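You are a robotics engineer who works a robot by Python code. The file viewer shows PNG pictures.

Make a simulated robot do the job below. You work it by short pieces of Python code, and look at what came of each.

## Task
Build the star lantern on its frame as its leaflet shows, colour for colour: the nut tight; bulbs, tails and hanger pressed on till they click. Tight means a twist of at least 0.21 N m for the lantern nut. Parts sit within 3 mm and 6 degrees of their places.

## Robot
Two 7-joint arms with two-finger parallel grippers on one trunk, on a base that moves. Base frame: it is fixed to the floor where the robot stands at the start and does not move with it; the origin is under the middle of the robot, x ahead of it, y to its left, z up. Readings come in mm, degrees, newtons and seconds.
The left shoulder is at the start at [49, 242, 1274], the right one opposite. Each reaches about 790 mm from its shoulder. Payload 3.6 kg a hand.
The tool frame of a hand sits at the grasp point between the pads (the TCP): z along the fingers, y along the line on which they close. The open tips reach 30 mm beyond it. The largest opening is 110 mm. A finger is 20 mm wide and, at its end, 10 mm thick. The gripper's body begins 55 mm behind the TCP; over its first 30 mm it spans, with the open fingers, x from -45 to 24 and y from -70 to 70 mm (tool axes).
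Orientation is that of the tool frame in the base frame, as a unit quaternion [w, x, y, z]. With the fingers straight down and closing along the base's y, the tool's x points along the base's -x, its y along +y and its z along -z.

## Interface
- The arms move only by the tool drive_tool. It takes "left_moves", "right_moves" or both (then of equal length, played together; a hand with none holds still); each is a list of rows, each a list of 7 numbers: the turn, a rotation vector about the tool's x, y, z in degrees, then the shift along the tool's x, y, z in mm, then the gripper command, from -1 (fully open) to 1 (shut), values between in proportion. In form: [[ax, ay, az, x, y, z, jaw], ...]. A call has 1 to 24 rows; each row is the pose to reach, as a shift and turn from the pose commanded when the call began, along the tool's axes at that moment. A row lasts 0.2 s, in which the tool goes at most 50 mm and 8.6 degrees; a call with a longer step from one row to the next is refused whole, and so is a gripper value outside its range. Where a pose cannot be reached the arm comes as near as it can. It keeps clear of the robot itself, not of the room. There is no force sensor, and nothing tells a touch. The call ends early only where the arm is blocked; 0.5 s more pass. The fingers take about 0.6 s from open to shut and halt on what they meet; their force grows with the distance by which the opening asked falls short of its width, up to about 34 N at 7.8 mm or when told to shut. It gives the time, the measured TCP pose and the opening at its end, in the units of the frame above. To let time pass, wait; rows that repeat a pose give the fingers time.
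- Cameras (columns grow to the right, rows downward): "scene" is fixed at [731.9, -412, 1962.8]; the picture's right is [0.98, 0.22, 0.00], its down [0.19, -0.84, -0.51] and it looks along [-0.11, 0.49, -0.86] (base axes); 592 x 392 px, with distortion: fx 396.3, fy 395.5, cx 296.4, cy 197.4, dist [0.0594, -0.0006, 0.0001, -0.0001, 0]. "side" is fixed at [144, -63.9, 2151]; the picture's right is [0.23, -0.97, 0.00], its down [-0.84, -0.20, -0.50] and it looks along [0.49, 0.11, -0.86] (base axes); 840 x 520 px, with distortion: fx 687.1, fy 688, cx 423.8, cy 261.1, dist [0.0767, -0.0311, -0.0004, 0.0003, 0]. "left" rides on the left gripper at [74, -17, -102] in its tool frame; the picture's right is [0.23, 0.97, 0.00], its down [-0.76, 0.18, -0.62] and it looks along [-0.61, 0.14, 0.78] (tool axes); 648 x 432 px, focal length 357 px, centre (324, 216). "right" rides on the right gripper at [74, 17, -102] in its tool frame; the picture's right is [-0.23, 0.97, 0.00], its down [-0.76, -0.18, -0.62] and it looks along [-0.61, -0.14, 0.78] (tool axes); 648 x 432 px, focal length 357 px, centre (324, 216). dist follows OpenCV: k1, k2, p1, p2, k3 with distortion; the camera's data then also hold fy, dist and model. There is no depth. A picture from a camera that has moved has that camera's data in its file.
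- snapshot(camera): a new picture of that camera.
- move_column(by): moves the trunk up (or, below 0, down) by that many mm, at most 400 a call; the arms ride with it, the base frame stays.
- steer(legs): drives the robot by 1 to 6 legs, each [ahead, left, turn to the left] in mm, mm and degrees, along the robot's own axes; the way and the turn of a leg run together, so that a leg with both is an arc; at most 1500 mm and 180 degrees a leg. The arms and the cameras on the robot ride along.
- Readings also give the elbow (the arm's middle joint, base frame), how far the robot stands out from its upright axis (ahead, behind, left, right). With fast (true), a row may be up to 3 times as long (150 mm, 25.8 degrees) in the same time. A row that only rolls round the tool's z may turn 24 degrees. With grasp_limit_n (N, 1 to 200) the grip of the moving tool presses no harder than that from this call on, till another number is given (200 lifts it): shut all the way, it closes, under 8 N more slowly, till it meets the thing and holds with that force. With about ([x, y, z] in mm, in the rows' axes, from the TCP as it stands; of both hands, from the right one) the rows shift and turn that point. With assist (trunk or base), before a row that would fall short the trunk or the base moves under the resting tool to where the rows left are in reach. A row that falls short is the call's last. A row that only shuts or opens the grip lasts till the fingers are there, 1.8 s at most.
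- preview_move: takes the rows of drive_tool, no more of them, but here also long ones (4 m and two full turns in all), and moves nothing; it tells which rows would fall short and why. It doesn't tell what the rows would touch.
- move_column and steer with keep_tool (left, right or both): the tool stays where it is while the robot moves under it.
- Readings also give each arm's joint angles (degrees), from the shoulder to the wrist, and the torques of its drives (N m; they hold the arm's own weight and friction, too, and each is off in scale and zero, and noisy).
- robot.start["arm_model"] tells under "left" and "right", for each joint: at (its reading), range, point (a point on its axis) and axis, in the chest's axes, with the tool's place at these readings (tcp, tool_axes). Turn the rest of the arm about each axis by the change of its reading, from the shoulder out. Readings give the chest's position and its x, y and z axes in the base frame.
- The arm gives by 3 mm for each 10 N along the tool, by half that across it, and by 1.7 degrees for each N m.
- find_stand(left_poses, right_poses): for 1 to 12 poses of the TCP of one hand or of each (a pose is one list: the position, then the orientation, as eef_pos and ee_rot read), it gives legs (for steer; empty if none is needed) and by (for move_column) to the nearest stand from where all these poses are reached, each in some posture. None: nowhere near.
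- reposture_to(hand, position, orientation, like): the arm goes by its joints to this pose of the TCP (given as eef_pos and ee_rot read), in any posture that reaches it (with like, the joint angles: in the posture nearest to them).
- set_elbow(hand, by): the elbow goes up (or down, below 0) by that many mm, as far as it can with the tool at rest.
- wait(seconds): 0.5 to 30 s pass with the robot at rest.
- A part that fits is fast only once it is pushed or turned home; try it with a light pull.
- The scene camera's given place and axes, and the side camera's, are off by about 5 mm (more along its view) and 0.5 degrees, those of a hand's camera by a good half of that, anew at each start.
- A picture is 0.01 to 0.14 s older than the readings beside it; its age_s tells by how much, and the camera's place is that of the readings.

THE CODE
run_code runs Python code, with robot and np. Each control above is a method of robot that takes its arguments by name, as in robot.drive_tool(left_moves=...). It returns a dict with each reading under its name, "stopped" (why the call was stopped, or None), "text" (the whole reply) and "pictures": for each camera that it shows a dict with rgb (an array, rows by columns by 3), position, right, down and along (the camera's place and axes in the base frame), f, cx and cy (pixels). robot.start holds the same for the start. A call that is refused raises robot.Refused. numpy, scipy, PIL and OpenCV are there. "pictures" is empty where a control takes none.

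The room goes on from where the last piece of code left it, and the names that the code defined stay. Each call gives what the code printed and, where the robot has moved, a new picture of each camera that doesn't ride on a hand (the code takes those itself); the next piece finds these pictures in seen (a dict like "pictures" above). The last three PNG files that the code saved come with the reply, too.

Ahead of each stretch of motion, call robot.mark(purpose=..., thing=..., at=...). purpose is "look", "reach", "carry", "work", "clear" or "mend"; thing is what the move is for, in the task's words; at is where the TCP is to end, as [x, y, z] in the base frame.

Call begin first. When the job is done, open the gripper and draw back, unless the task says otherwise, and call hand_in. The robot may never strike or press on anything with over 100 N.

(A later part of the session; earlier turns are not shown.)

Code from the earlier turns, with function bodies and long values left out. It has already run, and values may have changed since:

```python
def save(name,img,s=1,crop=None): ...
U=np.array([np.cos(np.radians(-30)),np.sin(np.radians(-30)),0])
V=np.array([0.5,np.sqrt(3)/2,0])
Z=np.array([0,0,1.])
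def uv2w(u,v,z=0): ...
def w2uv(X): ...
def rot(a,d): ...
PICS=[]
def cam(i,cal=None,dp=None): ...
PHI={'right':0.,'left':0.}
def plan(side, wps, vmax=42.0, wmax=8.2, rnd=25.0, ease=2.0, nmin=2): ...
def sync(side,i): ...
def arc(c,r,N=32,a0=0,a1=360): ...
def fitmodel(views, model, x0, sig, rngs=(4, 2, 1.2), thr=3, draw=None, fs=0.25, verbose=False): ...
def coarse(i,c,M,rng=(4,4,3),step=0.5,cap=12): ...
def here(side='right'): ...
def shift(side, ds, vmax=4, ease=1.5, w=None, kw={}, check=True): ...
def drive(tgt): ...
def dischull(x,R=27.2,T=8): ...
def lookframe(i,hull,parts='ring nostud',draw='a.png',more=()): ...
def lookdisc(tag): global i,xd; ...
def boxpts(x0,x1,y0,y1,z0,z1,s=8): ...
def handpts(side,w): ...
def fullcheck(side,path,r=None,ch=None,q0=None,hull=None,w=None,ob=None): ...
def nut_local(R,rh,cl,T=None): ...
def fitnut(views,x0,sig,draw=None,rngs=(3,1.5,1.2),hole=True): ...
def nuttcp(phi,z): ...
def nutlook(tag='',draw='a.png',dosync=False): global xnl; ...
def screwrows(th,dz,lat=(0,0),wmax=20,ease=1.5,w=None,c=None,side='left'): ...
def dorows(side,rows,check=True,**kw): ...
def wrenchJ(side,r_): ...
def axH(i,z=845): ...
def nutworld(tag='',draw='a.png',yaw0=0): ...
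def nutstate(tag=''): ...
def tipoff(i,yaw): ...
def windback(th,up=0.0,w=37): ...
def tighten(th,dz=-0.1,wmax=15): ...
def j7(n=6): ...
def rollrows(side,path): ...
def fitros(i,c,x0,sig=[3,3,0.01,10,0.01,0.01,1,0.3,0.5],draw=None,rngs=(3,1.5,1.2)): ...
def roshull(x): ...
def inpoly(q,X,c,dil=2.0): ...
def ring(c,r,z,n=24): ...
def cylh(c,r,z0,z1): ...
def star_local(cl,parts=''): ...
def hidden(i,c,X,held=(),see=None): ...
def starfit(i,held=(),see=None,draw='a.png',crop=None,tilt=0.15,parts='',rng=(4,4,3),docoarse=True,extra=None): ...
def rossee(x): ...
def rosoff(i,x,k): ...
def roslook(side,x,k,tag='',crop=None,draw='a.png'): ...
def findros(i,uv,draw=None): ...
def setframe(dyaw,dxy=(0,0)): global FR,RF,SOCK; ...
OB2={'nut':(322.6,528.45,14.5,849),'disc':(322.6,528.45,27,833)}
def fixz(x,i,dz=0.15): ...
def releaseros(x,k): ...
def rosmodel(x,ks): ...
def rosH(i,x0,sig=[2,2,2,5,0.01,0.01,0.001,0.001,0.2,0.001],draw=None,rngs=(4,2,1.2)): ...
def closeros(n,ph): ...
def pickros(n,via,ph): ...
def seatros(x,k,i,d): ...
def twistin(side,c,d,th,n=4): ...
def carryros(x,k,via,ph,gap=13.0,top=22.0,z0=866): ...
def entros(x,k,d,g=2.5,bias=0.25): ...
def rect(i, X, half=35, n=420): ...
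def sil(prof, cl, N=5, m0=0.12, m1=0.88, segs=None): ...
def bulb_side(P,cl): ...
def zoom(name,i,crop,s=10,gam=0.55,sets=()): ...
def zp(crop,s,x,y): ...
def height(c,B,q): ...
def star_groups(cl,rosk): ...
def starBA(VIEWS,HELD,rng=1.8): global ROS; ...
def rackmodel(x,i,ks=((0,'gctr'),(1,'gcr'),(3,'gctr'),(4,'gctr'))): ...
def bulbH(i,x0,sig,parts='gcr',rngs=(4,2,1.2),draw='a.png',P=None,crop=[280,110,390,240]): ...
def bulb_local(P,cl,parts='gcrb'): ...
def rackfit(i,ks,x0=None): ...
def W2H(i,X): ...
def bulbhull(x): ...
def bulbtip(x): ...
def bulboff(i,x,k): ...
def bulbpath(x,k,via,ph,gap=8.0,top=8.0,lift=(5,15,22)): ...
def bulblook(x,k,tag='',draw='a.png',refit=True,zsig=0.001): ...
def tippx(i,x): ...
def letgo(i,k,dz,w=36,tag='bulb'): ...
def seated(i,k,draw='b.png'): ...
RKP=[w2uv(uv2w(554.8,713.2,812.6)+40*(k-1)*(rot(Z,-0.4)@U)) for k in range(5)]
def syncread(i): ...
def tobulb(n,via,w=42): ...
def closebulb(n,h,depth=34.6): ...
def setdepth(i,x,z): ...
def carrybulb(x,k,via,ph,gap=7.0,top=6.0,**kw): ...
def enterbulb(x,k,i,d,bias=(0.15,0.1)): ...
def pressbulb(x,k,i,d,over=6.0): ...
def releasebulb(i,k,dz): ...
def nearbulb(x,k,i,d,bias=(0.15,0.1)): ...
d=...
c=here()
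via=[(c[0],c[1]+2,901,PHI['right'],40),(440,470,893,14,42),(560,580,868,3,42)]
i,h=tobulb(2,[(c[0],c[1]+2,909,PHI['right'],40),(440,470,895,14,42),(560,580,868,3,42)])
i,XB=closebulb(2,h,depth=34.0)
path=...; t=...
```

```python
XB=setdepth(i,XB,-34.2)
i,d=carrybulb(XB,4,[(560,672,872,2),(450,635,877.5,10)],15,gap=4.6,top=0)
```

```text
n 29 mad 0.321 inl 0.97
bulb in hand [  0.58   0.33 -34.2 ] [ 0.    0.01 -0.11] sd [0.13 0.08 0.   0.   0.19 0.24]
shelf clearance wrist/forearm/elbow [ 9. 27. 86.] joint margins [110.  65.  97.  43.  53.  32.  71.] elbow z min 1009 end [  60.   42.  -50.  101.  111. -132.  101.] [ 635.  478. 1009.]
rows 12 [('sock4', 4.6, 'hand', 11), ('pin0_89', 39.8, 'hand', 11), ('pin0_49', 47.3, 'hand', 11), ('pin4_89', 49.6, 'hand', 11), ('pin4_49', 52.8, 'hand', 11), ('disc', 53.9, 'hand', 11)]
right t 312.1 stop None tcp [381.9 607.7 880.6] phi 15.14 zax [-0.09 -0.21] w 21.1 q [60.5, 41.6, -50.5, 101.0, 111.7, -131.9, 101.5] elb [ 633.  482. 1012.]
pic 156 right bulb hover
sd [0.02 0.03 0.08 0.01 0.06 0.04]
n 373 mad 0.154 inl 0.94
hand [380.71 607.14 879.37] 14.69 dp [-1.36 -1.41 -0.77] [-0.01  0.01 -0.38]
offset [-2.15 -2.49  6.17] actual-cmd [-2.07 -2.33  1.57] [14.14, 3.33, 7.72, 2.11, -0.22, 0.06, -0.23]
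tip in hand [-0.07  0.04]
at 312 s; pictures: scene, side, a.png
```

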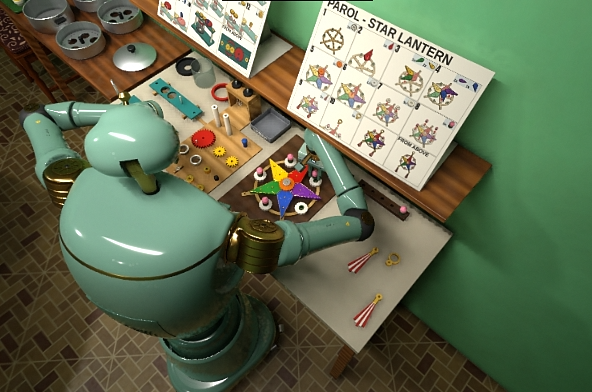

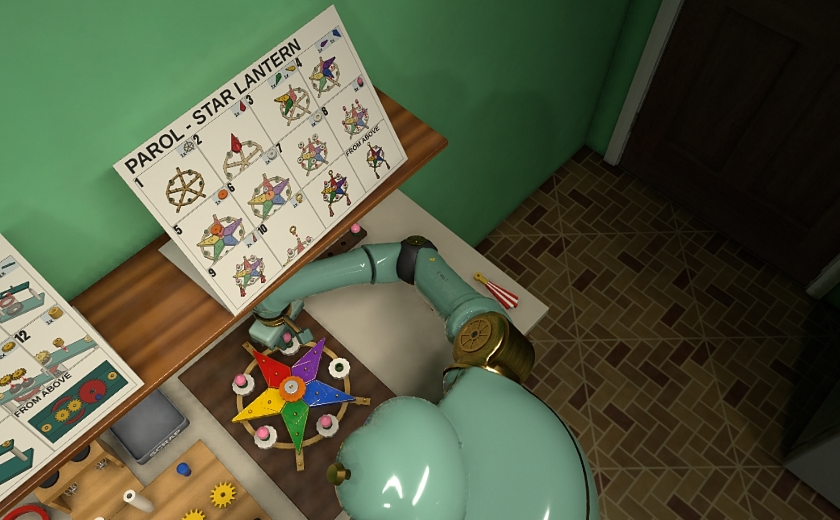

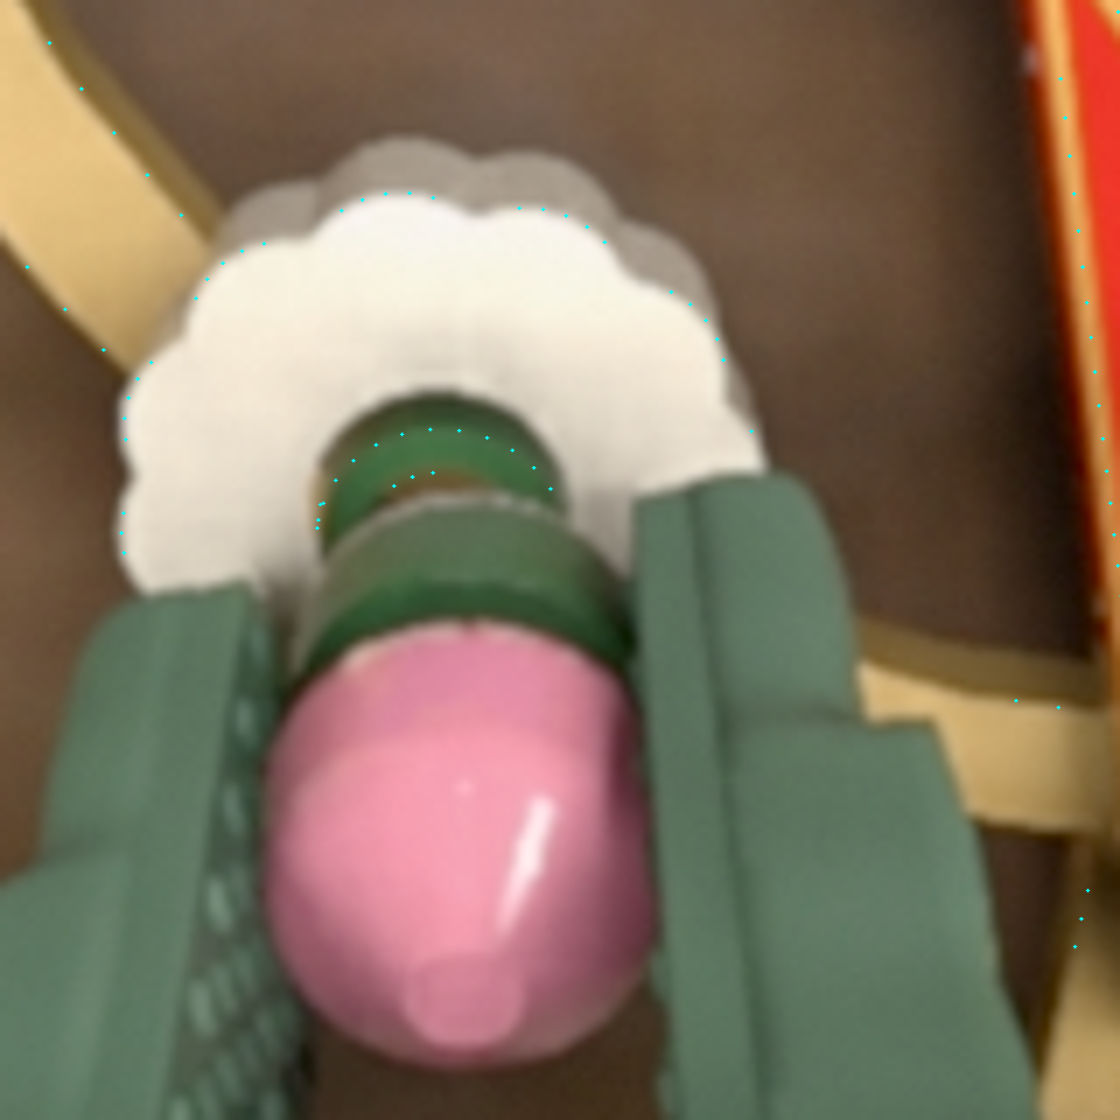

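```python
def enterbulb(x,k,i,d,bias=(0.15,0.1),gain=0.8,deep=6.5):
    sync('right',i);e=gain*(d[:2]-np.array(bias))
    robot.mark(purpose='carry',thing='bulb',at=uv2w(*(here()-d+[0,0,-12])).tolist())
    r=shift('right',[[-e[0],-e[1],min(-d[2]+1.5,-0.8)],[-e[0],-e[1],-d[2]-deep]],vmax=2.5)
    i,_,d=bulblook(x,k,'bulb in',refit=False);print('tip in hand',tippx(i,x));return i,d
i,d=nearbulb(XB,4,i,d)
if np.linalg.norm(d[:2]-[0.15,0.1])<1.5: i,d=enterbulb(XB,4,i,d)
```

```text
sync: actual-assumed [-2.07 -2.33  1.57] [-0.2   0.11 -0.31]
right t 313.2 stop None tcp [382.2 610.8 876.4] phi 15.14 zax [-0.13 -0.32] w 21.1 q [59.7, 41.6, -50.0, 100.3, 110.5, -131.2, 100.0] elb [ 636.  476. 1008.]
pic 157 right bulb near
sd [0.02 0.03 0.08 0.01 0.06 0.04]
n 365 mad 0.293 inl 0.93
hand [383.55 610.   874.73] 14.69 dp [ 0.16 -1.12 -0.56] [ 0.13  0.08 -0.42]
offset [0.61 0.4  1.53] actual-cmd [ 0.54  0.26 -0.87] [14.04, 3.85, 7.61, 2.52, -0.17, -0.05, -0.18]
sync: actual-assumed [ 0.54  0.26 -0.87] [0.05 0.09 0.01]
right t 314.4 stop None tcp [383.7 610.4 867.6] phi 15.05 zax [-0.34 -0.23] w 21.1 q [58.5, 41.4, -49.5, 100.1, 108.9, -130.2, 98.8] elb [ 635.  476. 1002.]
pic 158 right bulb in
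sd [0.01 0.02 0.05 0.01 0.03 0.02]
n 356 mad 0.154 inl 0.94
hand [384.1  609.77 867.86] 14.72 dp [ 0.01 -1.16 -0.04] [-0.02  0.06 -0.34]
offset [ 1.05  0.18 -5.35] actual-cmd [0.92 0.02 1.16] [12.41, 3.94, 6.92, 1.86, -0.22, -0.22, -0.25]
tip in hand [-0.08  0.07]
at 314 s; pictures: scene, side, b.png, a.png
```

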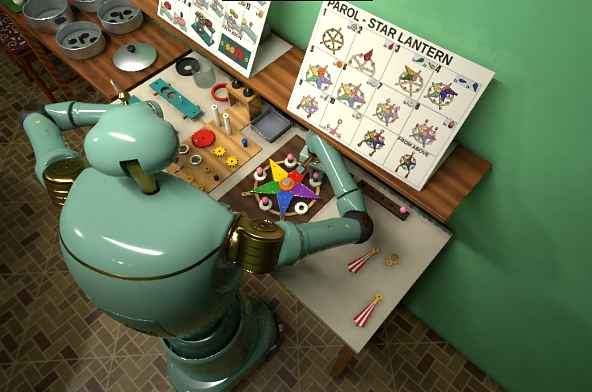

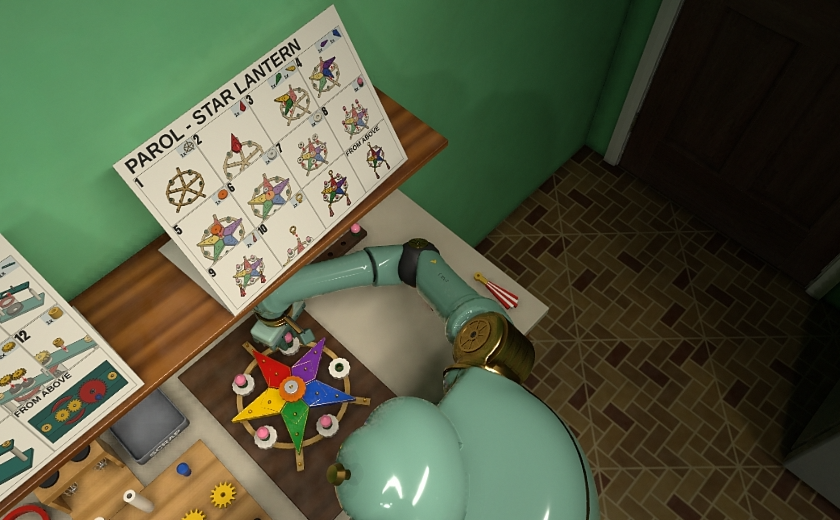

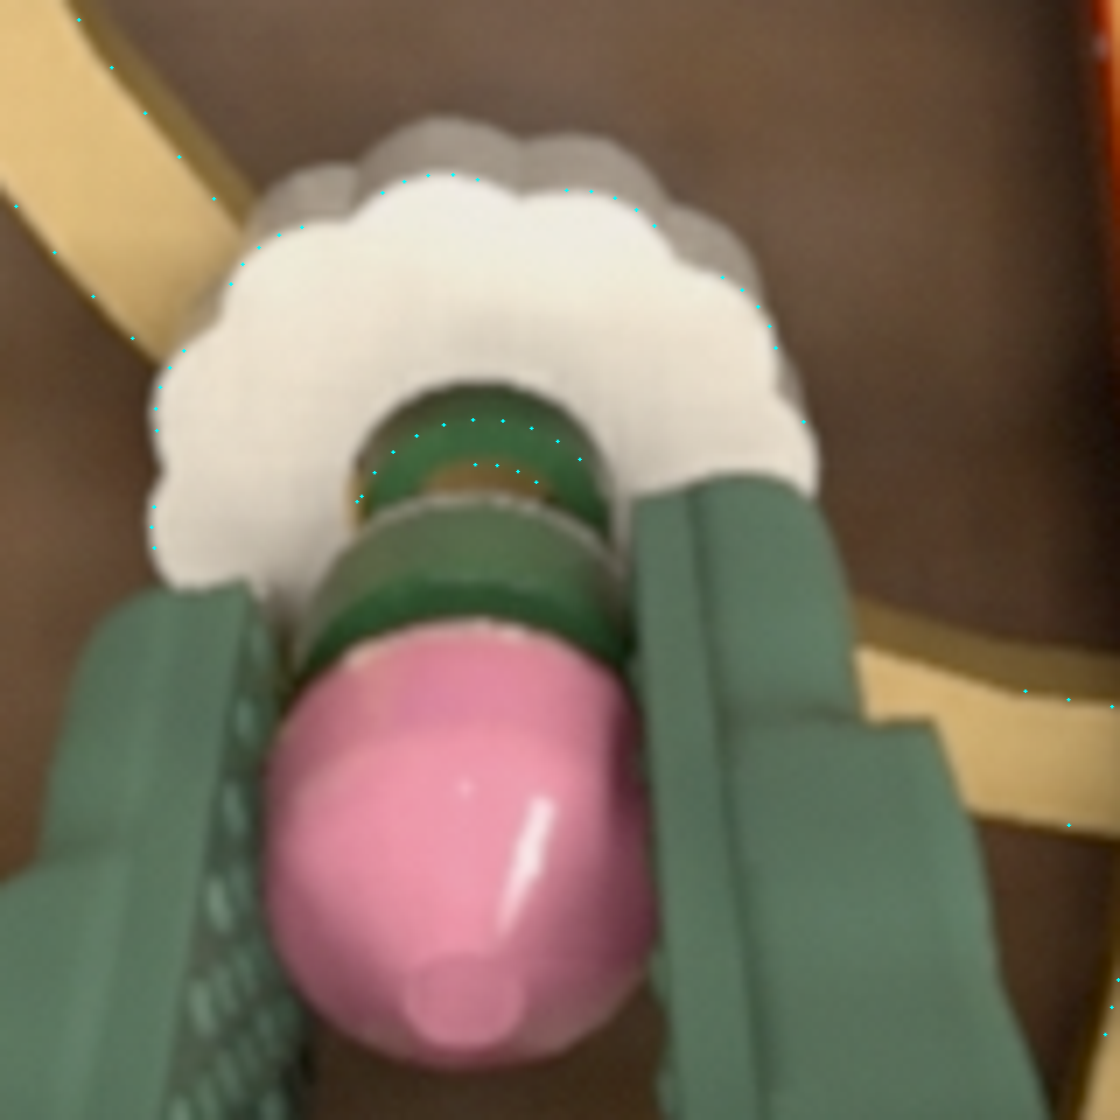

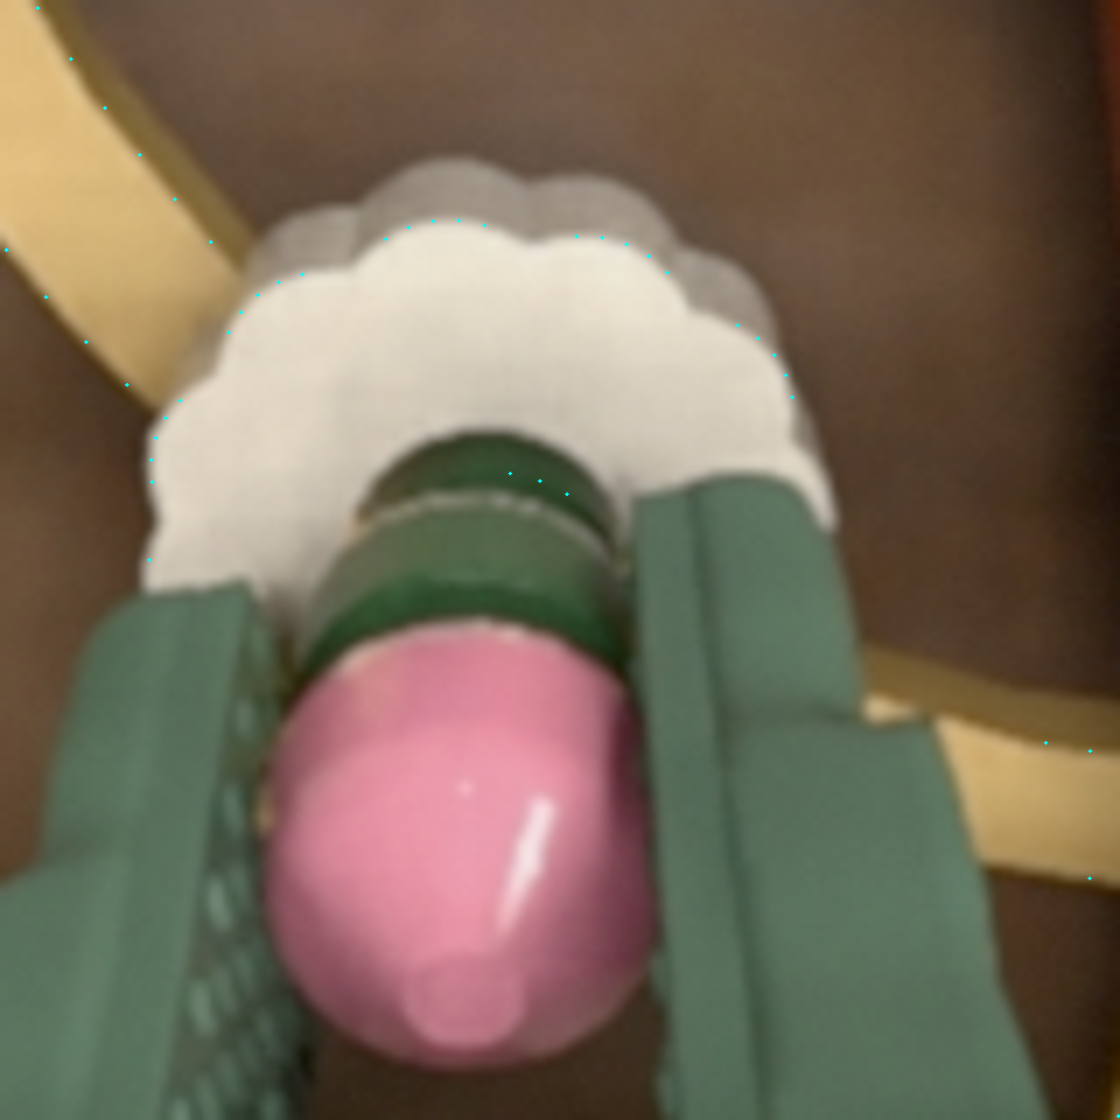

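```python
robot.mark(purpose='carry',thing='bulb',at=uv2w(*(here()+[-1,0,-5])).tolist())
r=shift('right',[[-1.3,-0.1,0.2],[-1.3,-0.1,-1.2]],vmax=0.9)
i,_,d=bulblook(XB,4,'bulb in',refit=False);print(tippx(i,XB))
```

```text
right t 315.4 stop None tcp [382.7 609.6 866.8] phi 15.05 zax [0.09 0.21] w 21.1 q [58.6, 41.0, -50.0, 100.0, 108.3, -130.3, 99.1] elb [ 635.  477. 1003.]
pic 159 right bulb in
sd [0.01 0.02 0.05 0.01 0.03 0.02]
n 352 mad 0.149 inl 0.94
hand [382.32 609.6  865.96] 14.7 dp [ 0.01 -1.04 -0.61] [-0.12  0.05 -0.36]
offset [-0.41  0.22 -7.23] actual-cmd [ 0.44 -0.05  0.46] [14.21, 3.45, 7.56, 2.41, -0.15, -0.01, -0.21]
[-0.03  0.03]
at 315 s; pictures: scene, side, a.png
```

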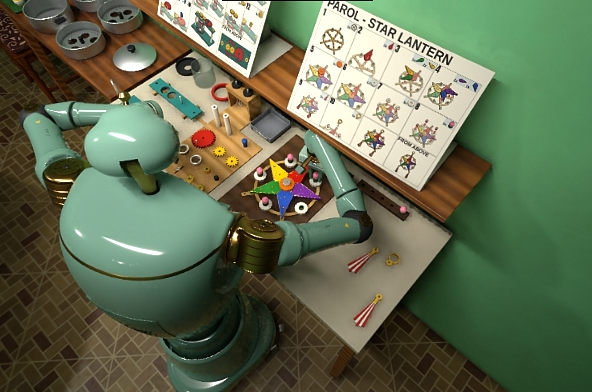

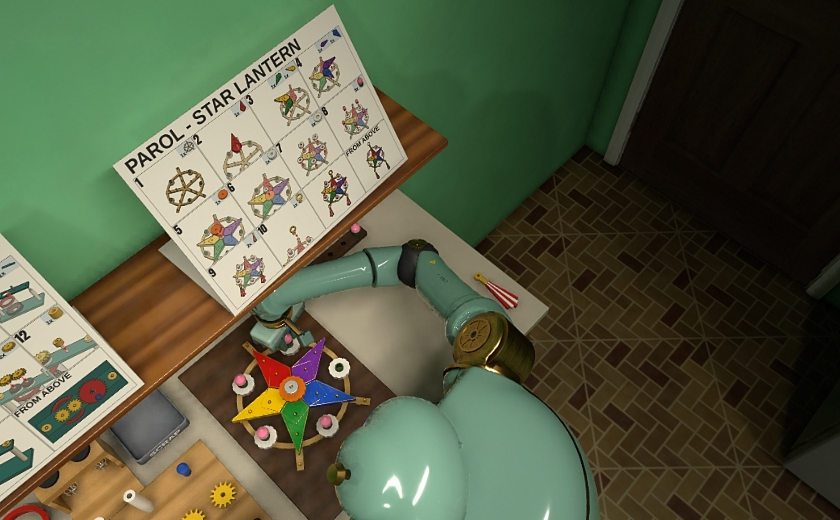

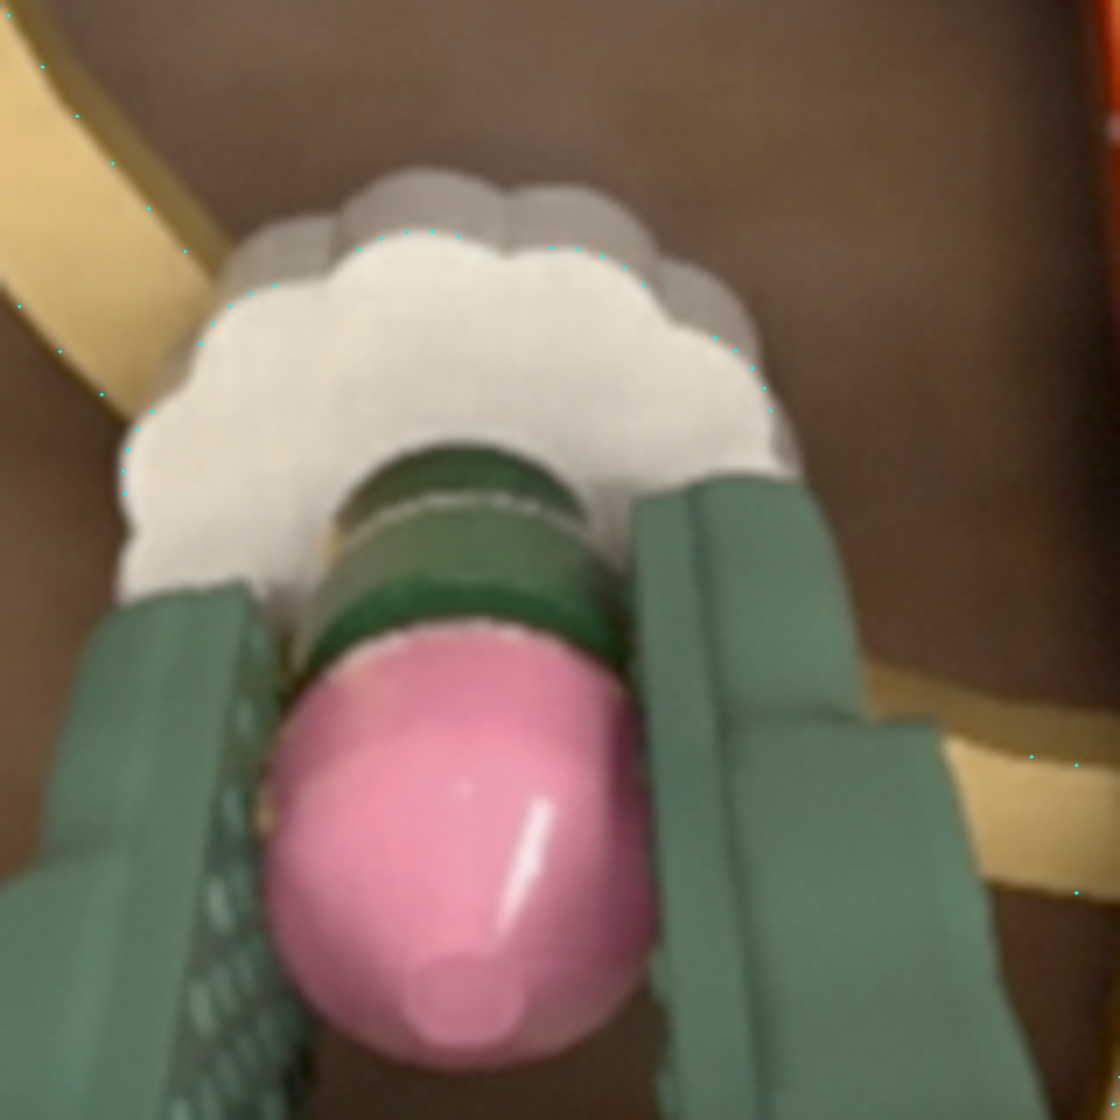

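```python
i,d=pressbulb(XB,4,i,d)
```

```text
right t 316.8 stop None tcp [382.8 612.  861.6] phi 15.21 zax [-0.06  0.15] w 21.1 q [57.6, 40.7, -49.6, 99.3, 106.7, -129.2, 97.7] elb [ 635.  472. 1001.]
pic 160 right bulb pressed
sd [0.01 0.02 0.04 0.01 0.03 0.02]
n 343 mad 0.158 inl 0.94
hand [382.82 610.12 859.91] 14.68 dp [-0.03 -1.4  -0.53] [ 0.01  0.06 -0.46]
offset [ -0.05   0.83 -13.29] actual-cmd [0.66 0.53 4.71] [10.96, 2.57, 4.83, 0.82, -0.29, 0.26, -0.15]
PRESSED collar gap -1.29 tip in hand [-0.04  0.17]
right t 318.2 stop None tcp [383.  611.1 862. ] phi 15.05 zax [0.24 0.27] w 21.1 q [58.3, 40.9, -50.2, 99.8, 107.4, -129.6, 98.6] elb [635. 476. 999.]
pic 161 right bulb pull
sd [0.01 0.02 0.05 0.01 0.03 0.02]
n 346 mad 0.291 inl 0.94
hand [382.89 610.19 859.95] 14.67 dp [ 0.34 -0.97 -1.86] [-0.37  0.45 -0.44]
offset [ -0.03   0.64 -13.25] actual-cmd [ 0.73  0.61 -3.16] [15.24, 2.65, 7.9, 2.82, 0.14, 0.17, -0.16]
PULLED collar gap -1.25 tip in hand [0.01 0.08]
at 318 s; pictures: scene, side, a.png, b.png
```

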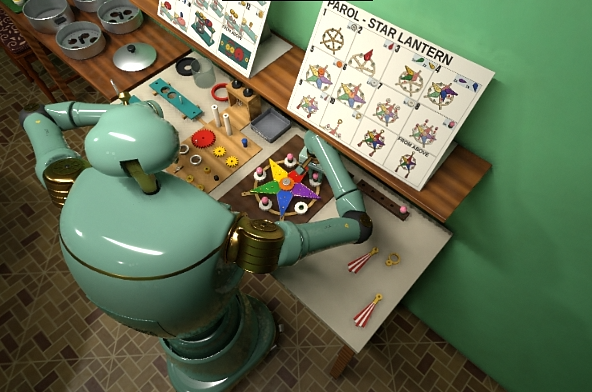

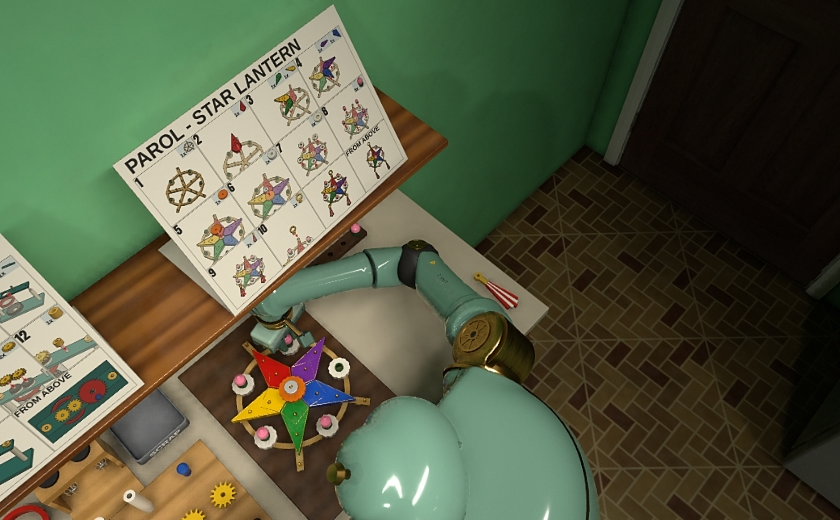

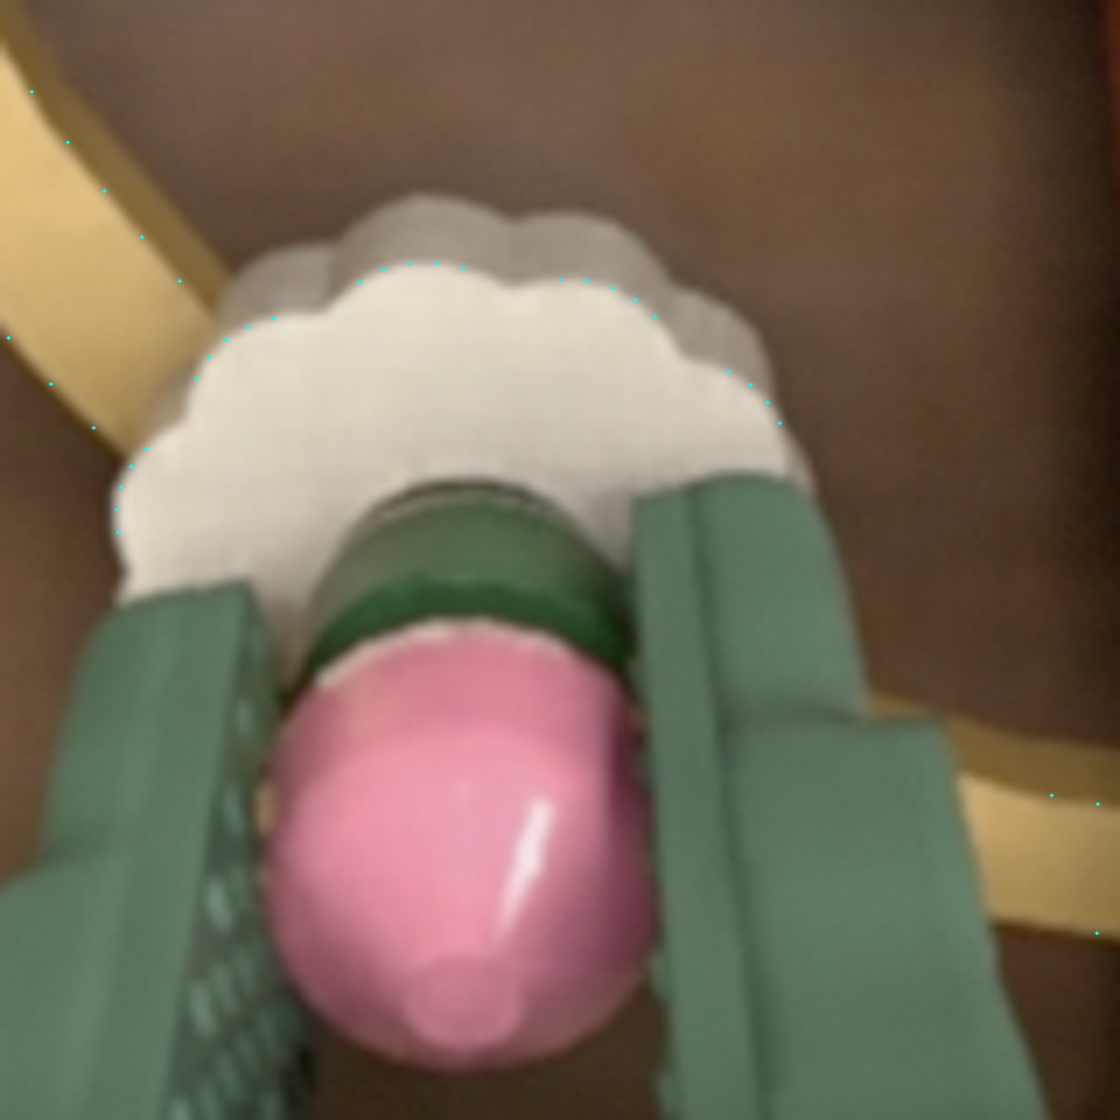

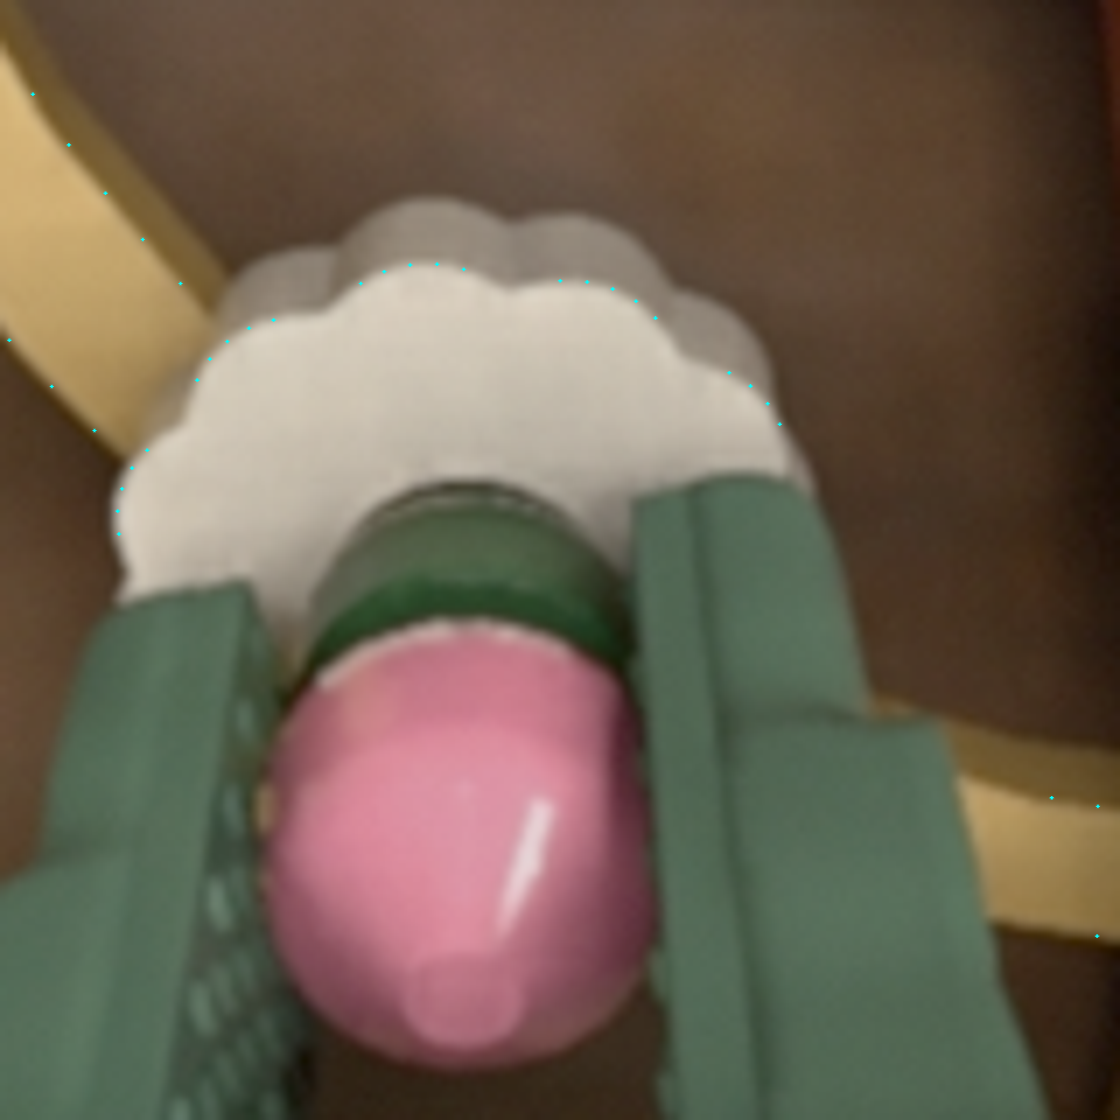

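```python
i=releasebulb(i,4,-2.8)
c=here();b=w2uv(rot(Z,PHI['right'])@V);t=RKP[4]+[-0.3,0,35.3]
via=[(c[0]-46*b[0],c[1]-46*b[1],873,PHI['right']-2,38),(600,620,866,3,42)]
path=plan('right',via+[(t[0],t[1]-40,858,0,42),(*t,0,42)],rnd=14,vmax=40,ease=2.5)
o,cl,mg=fullcheck('right',path,ob=OB2)
for a in path[:5]: print(w2uv(a[0]).round(1),round(a[3],1))
```

```text
right t 319.1 stop None tcp [381.2 610.1 860.4] phi 15.05 zax [0.15 0.06] w 36.1 q [57.1, 40.4, -48.6, 99.7, 107.2, -130.6, 98.5] elb [634. 471. 997.]
pic 162 right bulb released
sd [0.01 0.02 0.04 0.01 0.03 0.02]
n 311 mad 0.157 inl 0.96
hand [382.84 609.93 859.79] 14.71 dp [ 0.2  -0.73 -0.53] [-0.02  0.16 -0.35]
n 49 mad 0.442 inl 0.84
bulb in hand [  0.34  -0.33 -32.79] [-0. -0. -0.] sd [0.06 0.06 0.   0.   0.   0.  ]
bulb vs seat (forward error = 0.7 x height error) [-0.09 -0.16 -0.  ]
shelf clearance wrist/forearm/elbow [15. 31. 97.] joint margins [100.  64.  97.  31.  52.  33.  65.] elbow z min 998 end [  46.   61.  -28.   70.  101. -114.   55.] [ 736.  430. 1037.]
rows 13 [('sock4', 6.3, 'hand', 0), ('bulb4', 9.4, 'hand', 12), ('pin4_89', 15.0, 'hand', 3), ('pin4_49', 20.6, 'hand', 2), ('pin0_89', 28.2, 'hand', 0), ('disc', 29.9, 'hand', 1)]
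[384.6 603.1 861.8] 14.7
[390.  582.6 867.9] 13.6
[415.5 571.  872.3] 11.7
[451.  580.4 871.1] 10.0
[486.5 589.9 869.9] 8.4
at 319 s; pictures: scene, side, a.png
```

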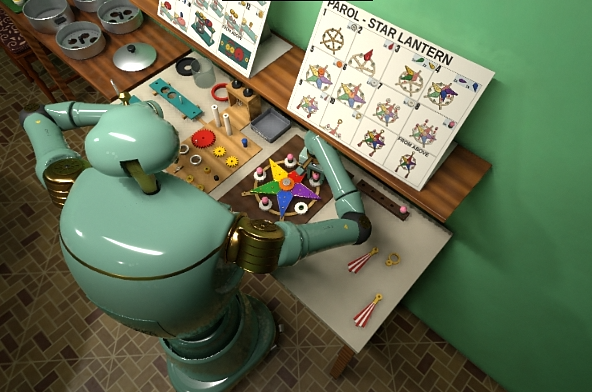

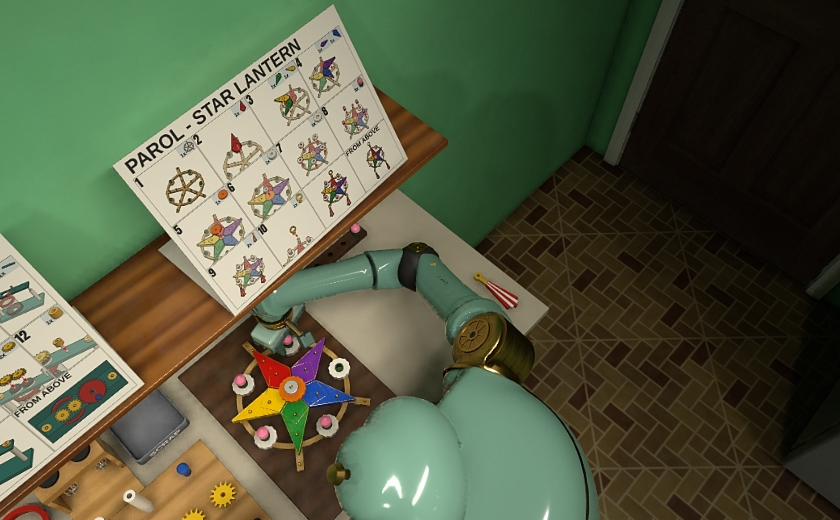

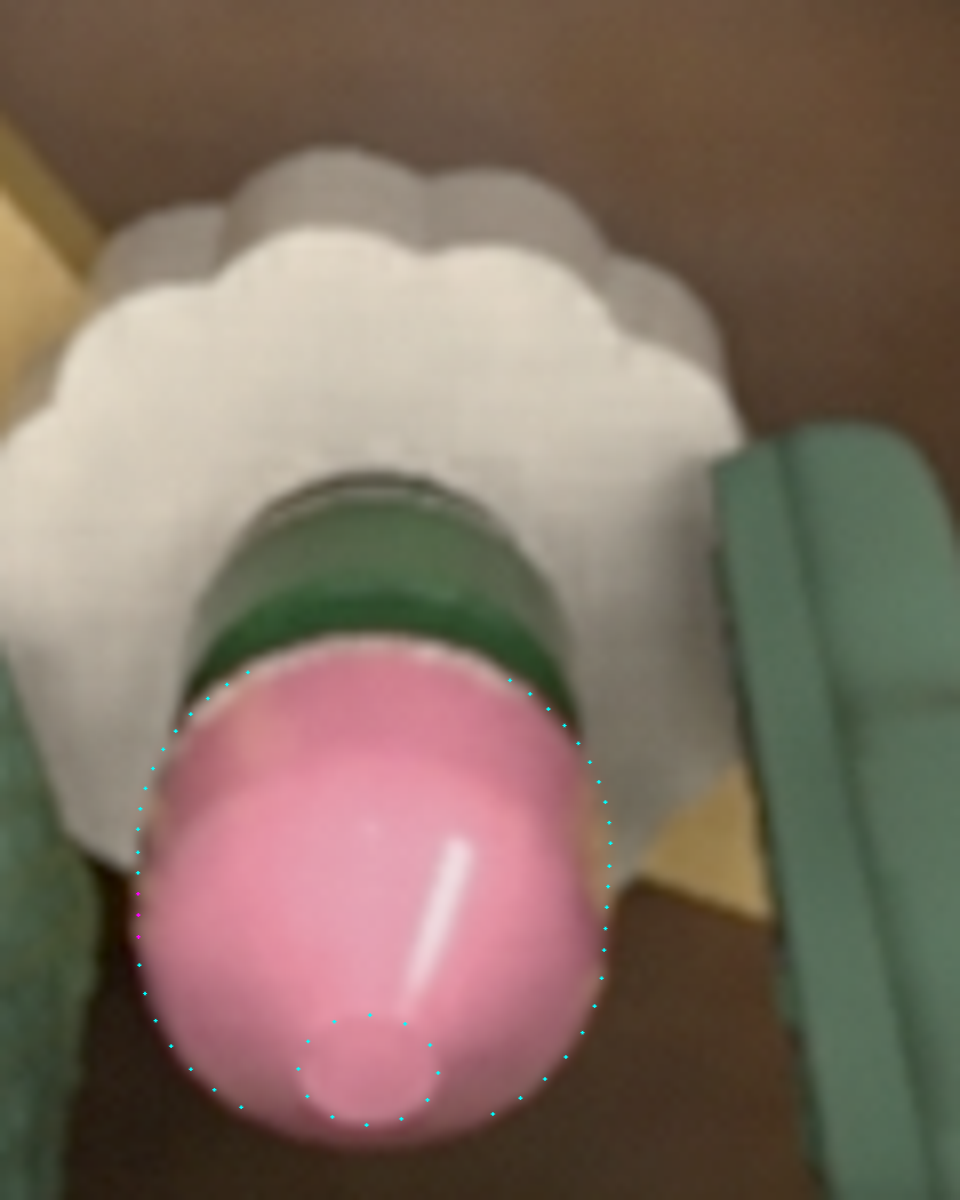

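```python
i,h=tobulb(4,via)
def holes(i,ks,x0):
    c=cam(i)
    def mod(x,i):
        e=rot(Z,x[3])@U;return [(*arc(uv2w(*x[:3])+40*(k-1)*e,x[4],24),'edge',None) for k in ks]
    d,sc=coarse(i,c,mod(x0,i),rng=(3,3,2));x0=x0.copy();x0[:3]+=w2uv(d)
    x,sd=fitmodel([(i,c)],mod,x0,[3,3,3,.5,.5],rngs=(2.5,1.5,1.2),thr=1.5,verbose=True,draw='a.png');print('holes',x.round(2),sd.round(2));return x
holes(145,(0,1),np.array([554.8,713.5,812,-0.4,5.8]))
holes(154,(0,1),np.array([554.8,713.5,812,-0.4,5.8]))
holes(i,(0,1,2),np.array([554.8,713.5,812,-0.4,5.8]))
save('c.png',PICS[i]['rgb'],s=1.5)
```

```text
shelf clearance wrist/forearm/elbow [15. 31. 97.] joint margins [100.  64.  97.  31.  52.  33.  65.] elbow z min 998 end [  46.   61.  -28.   70.  101. -114.   55.] [ 736.  430. 1037.]
rows 13 [('sock4', 6.3, 'hand', 0), ('bulb4', 9.4, 'hand', 12), ('pin4_89', 15.0, 'hand', 3), ('pin4_49', 20.6, 'hand', 2), ('pin0_89', 28.2, 'hand', 0), ('disc', 29.9, 'hand', 1)]
right t 322.0 stop None tcp [676.2 711.9 846.3] phi -0.1 zax [-0.31 -0.08] w 42.0 q [46.1, 61.4, -28.3, 70.1, 102.0, -112.6, 54.5] elb [ 738.  431. 1039.]
pic 163 right at bulb4
n 71 mad 0.283 inl 0.86
rack [555.04 713.23 812.81  -0.43] [0.04 1.13 0.19 0.54] hand [676.62 712.   846.9 ]
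bulb at [ -1.39   0.39 -34.09]
n 48 mad 0.293 inl 1.0
holes [554.88 713.33 812.43  -0.49   5.63] [0.13 0.14 0.22 0.11 0.03]
n 40 mad 0.255 inl 0.98
holes [555.29 713.41 812.4   -0.31   5.67] [0.08 0.13 0.22 0.1  0.02]
n 44 mad 0.307 inl 1.0
holes [555.02 712.74 812.87  -0.27   5.62] [0.16 0.15 0.26 0.12 0.03]
at 322 s; pictures: scene, side, a.png, c.png
```

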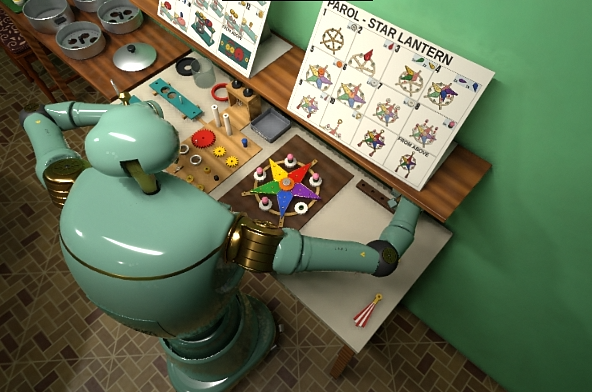

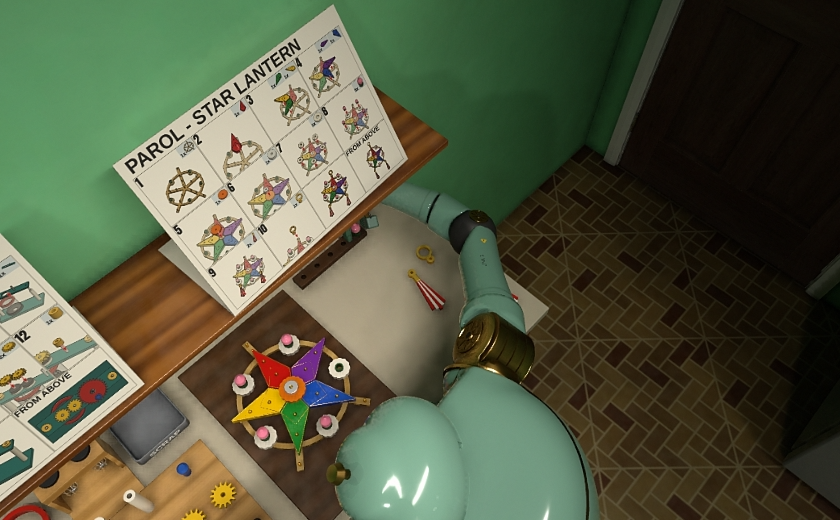

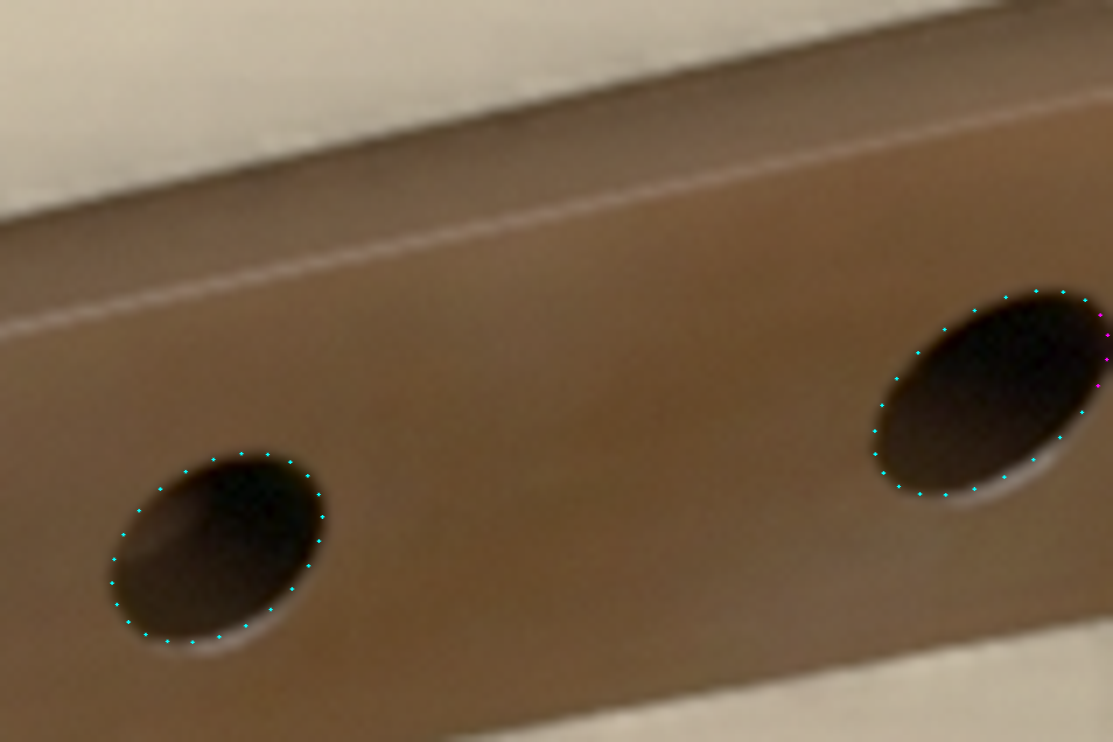

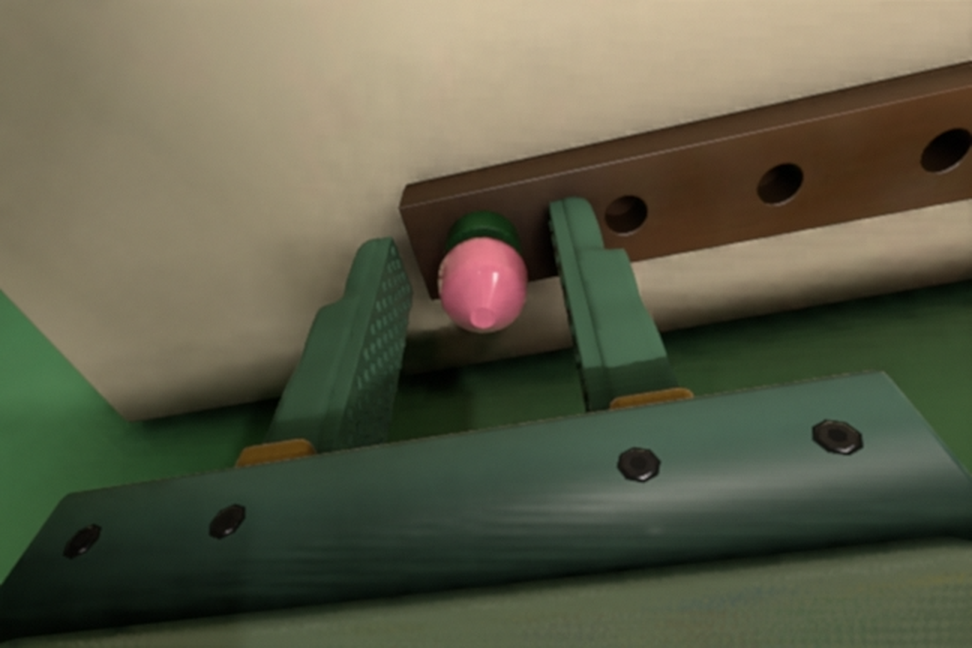

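```python
i,XB=closebulb(4,h,depth=34.1)
xh=holes(i,(1,2,3),np.array([554.8,713.3,812.5,-0.4,5.65]))
hh=W2H(i,uv2w(*xh[:3])+120*(rot(Z,xh[3])@U))[0];print(w2uv(hh))
sync('right',i)
for ph in (15,30):
    path,t=bulbpath(XB,3,[(630,620,870,3),(520,520,880,ph*0.7)],ph,gap=4,top=3)
    o,cl,mg=fullcheck('right',path,hull=bulbhull(XB),w=21,ob=OB2)
```

```text
right t 323.4 stop None tcp [672.3 713.7 847. ] phi -0.1 zax [-0.16 -0.04] w 21.5 q [46.5, 61.2, -28.5, 70.0, 101.9, -112.8, 54.8] elb [ 736.  428. 1040.]
pic 164 right grip bulb4
n 31 mad 0.13 inl 0.94
bulb in hand [  0.37  -0.58 -34.03] [ 0.    0.49 -0.38] sd [0.08 0.07 0.21 0.   0.13 0.09]
n 31 mad 0.133 inl 0.94
bulb in hand [  0.35  -0.63 -33.92] [ 0.    0.51 -0.38] sd [0.07 0.07 0.19 0.   0.11 0.08]
n 72 mad 0.276 inl 1.0
holes [553.86 713.32 812.29  -0.32   5.64] [0.05 0.07 0.11 0.05 0.02]
[  0.70981051  -0.80457289 -34.79429116]
sync: actual-assumed [ 0.47  0.82 -0.83] [-0.01  0.19 -0.09]
shelf clearance wrist/forearm/elbow [12. 21. 95.] joint margins [95. 68. 97. 14. 50. 33. 54.] elbow z min 1009 end [  50.   53.  -50.  129.  114. -131.  118.] [ 698.  445. 1009.]
rows 15 [('sock3', 3.9, 'hand', 14), ('pin3_89', 39.6, 'hand', 14), ('pin3_49', 47.8, 'hand', 14), ('pin4_89', 49.7, 'hand', 14), ('pin4_49', 51.0, 'hand', 14), ('disc', 53.3, 'hand', 14)]
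shelf clearance wrist/forearm/elbow [12. 21. 95.] joint margins [95. 68. 98. 14. 49. 32. 69.] elbow z min 1007 end [  50.   53.  -49.  129.  114. -132.  103.] [ 697.  444. 1007.]
rows 15 [('sock3', 3.9, 'hand', 14), ('pin3_89', 40.3, 'hand', 14), ('pin3_49', 46.3, 'hand', 14), ('pin4_89', 47.6, 'hand', 14), ('disc', 55.2, 'hand', 14), ('pin4_49', 55.7, 'hand', 14)]
at 323 s; pictures: scene, side, a.png
```

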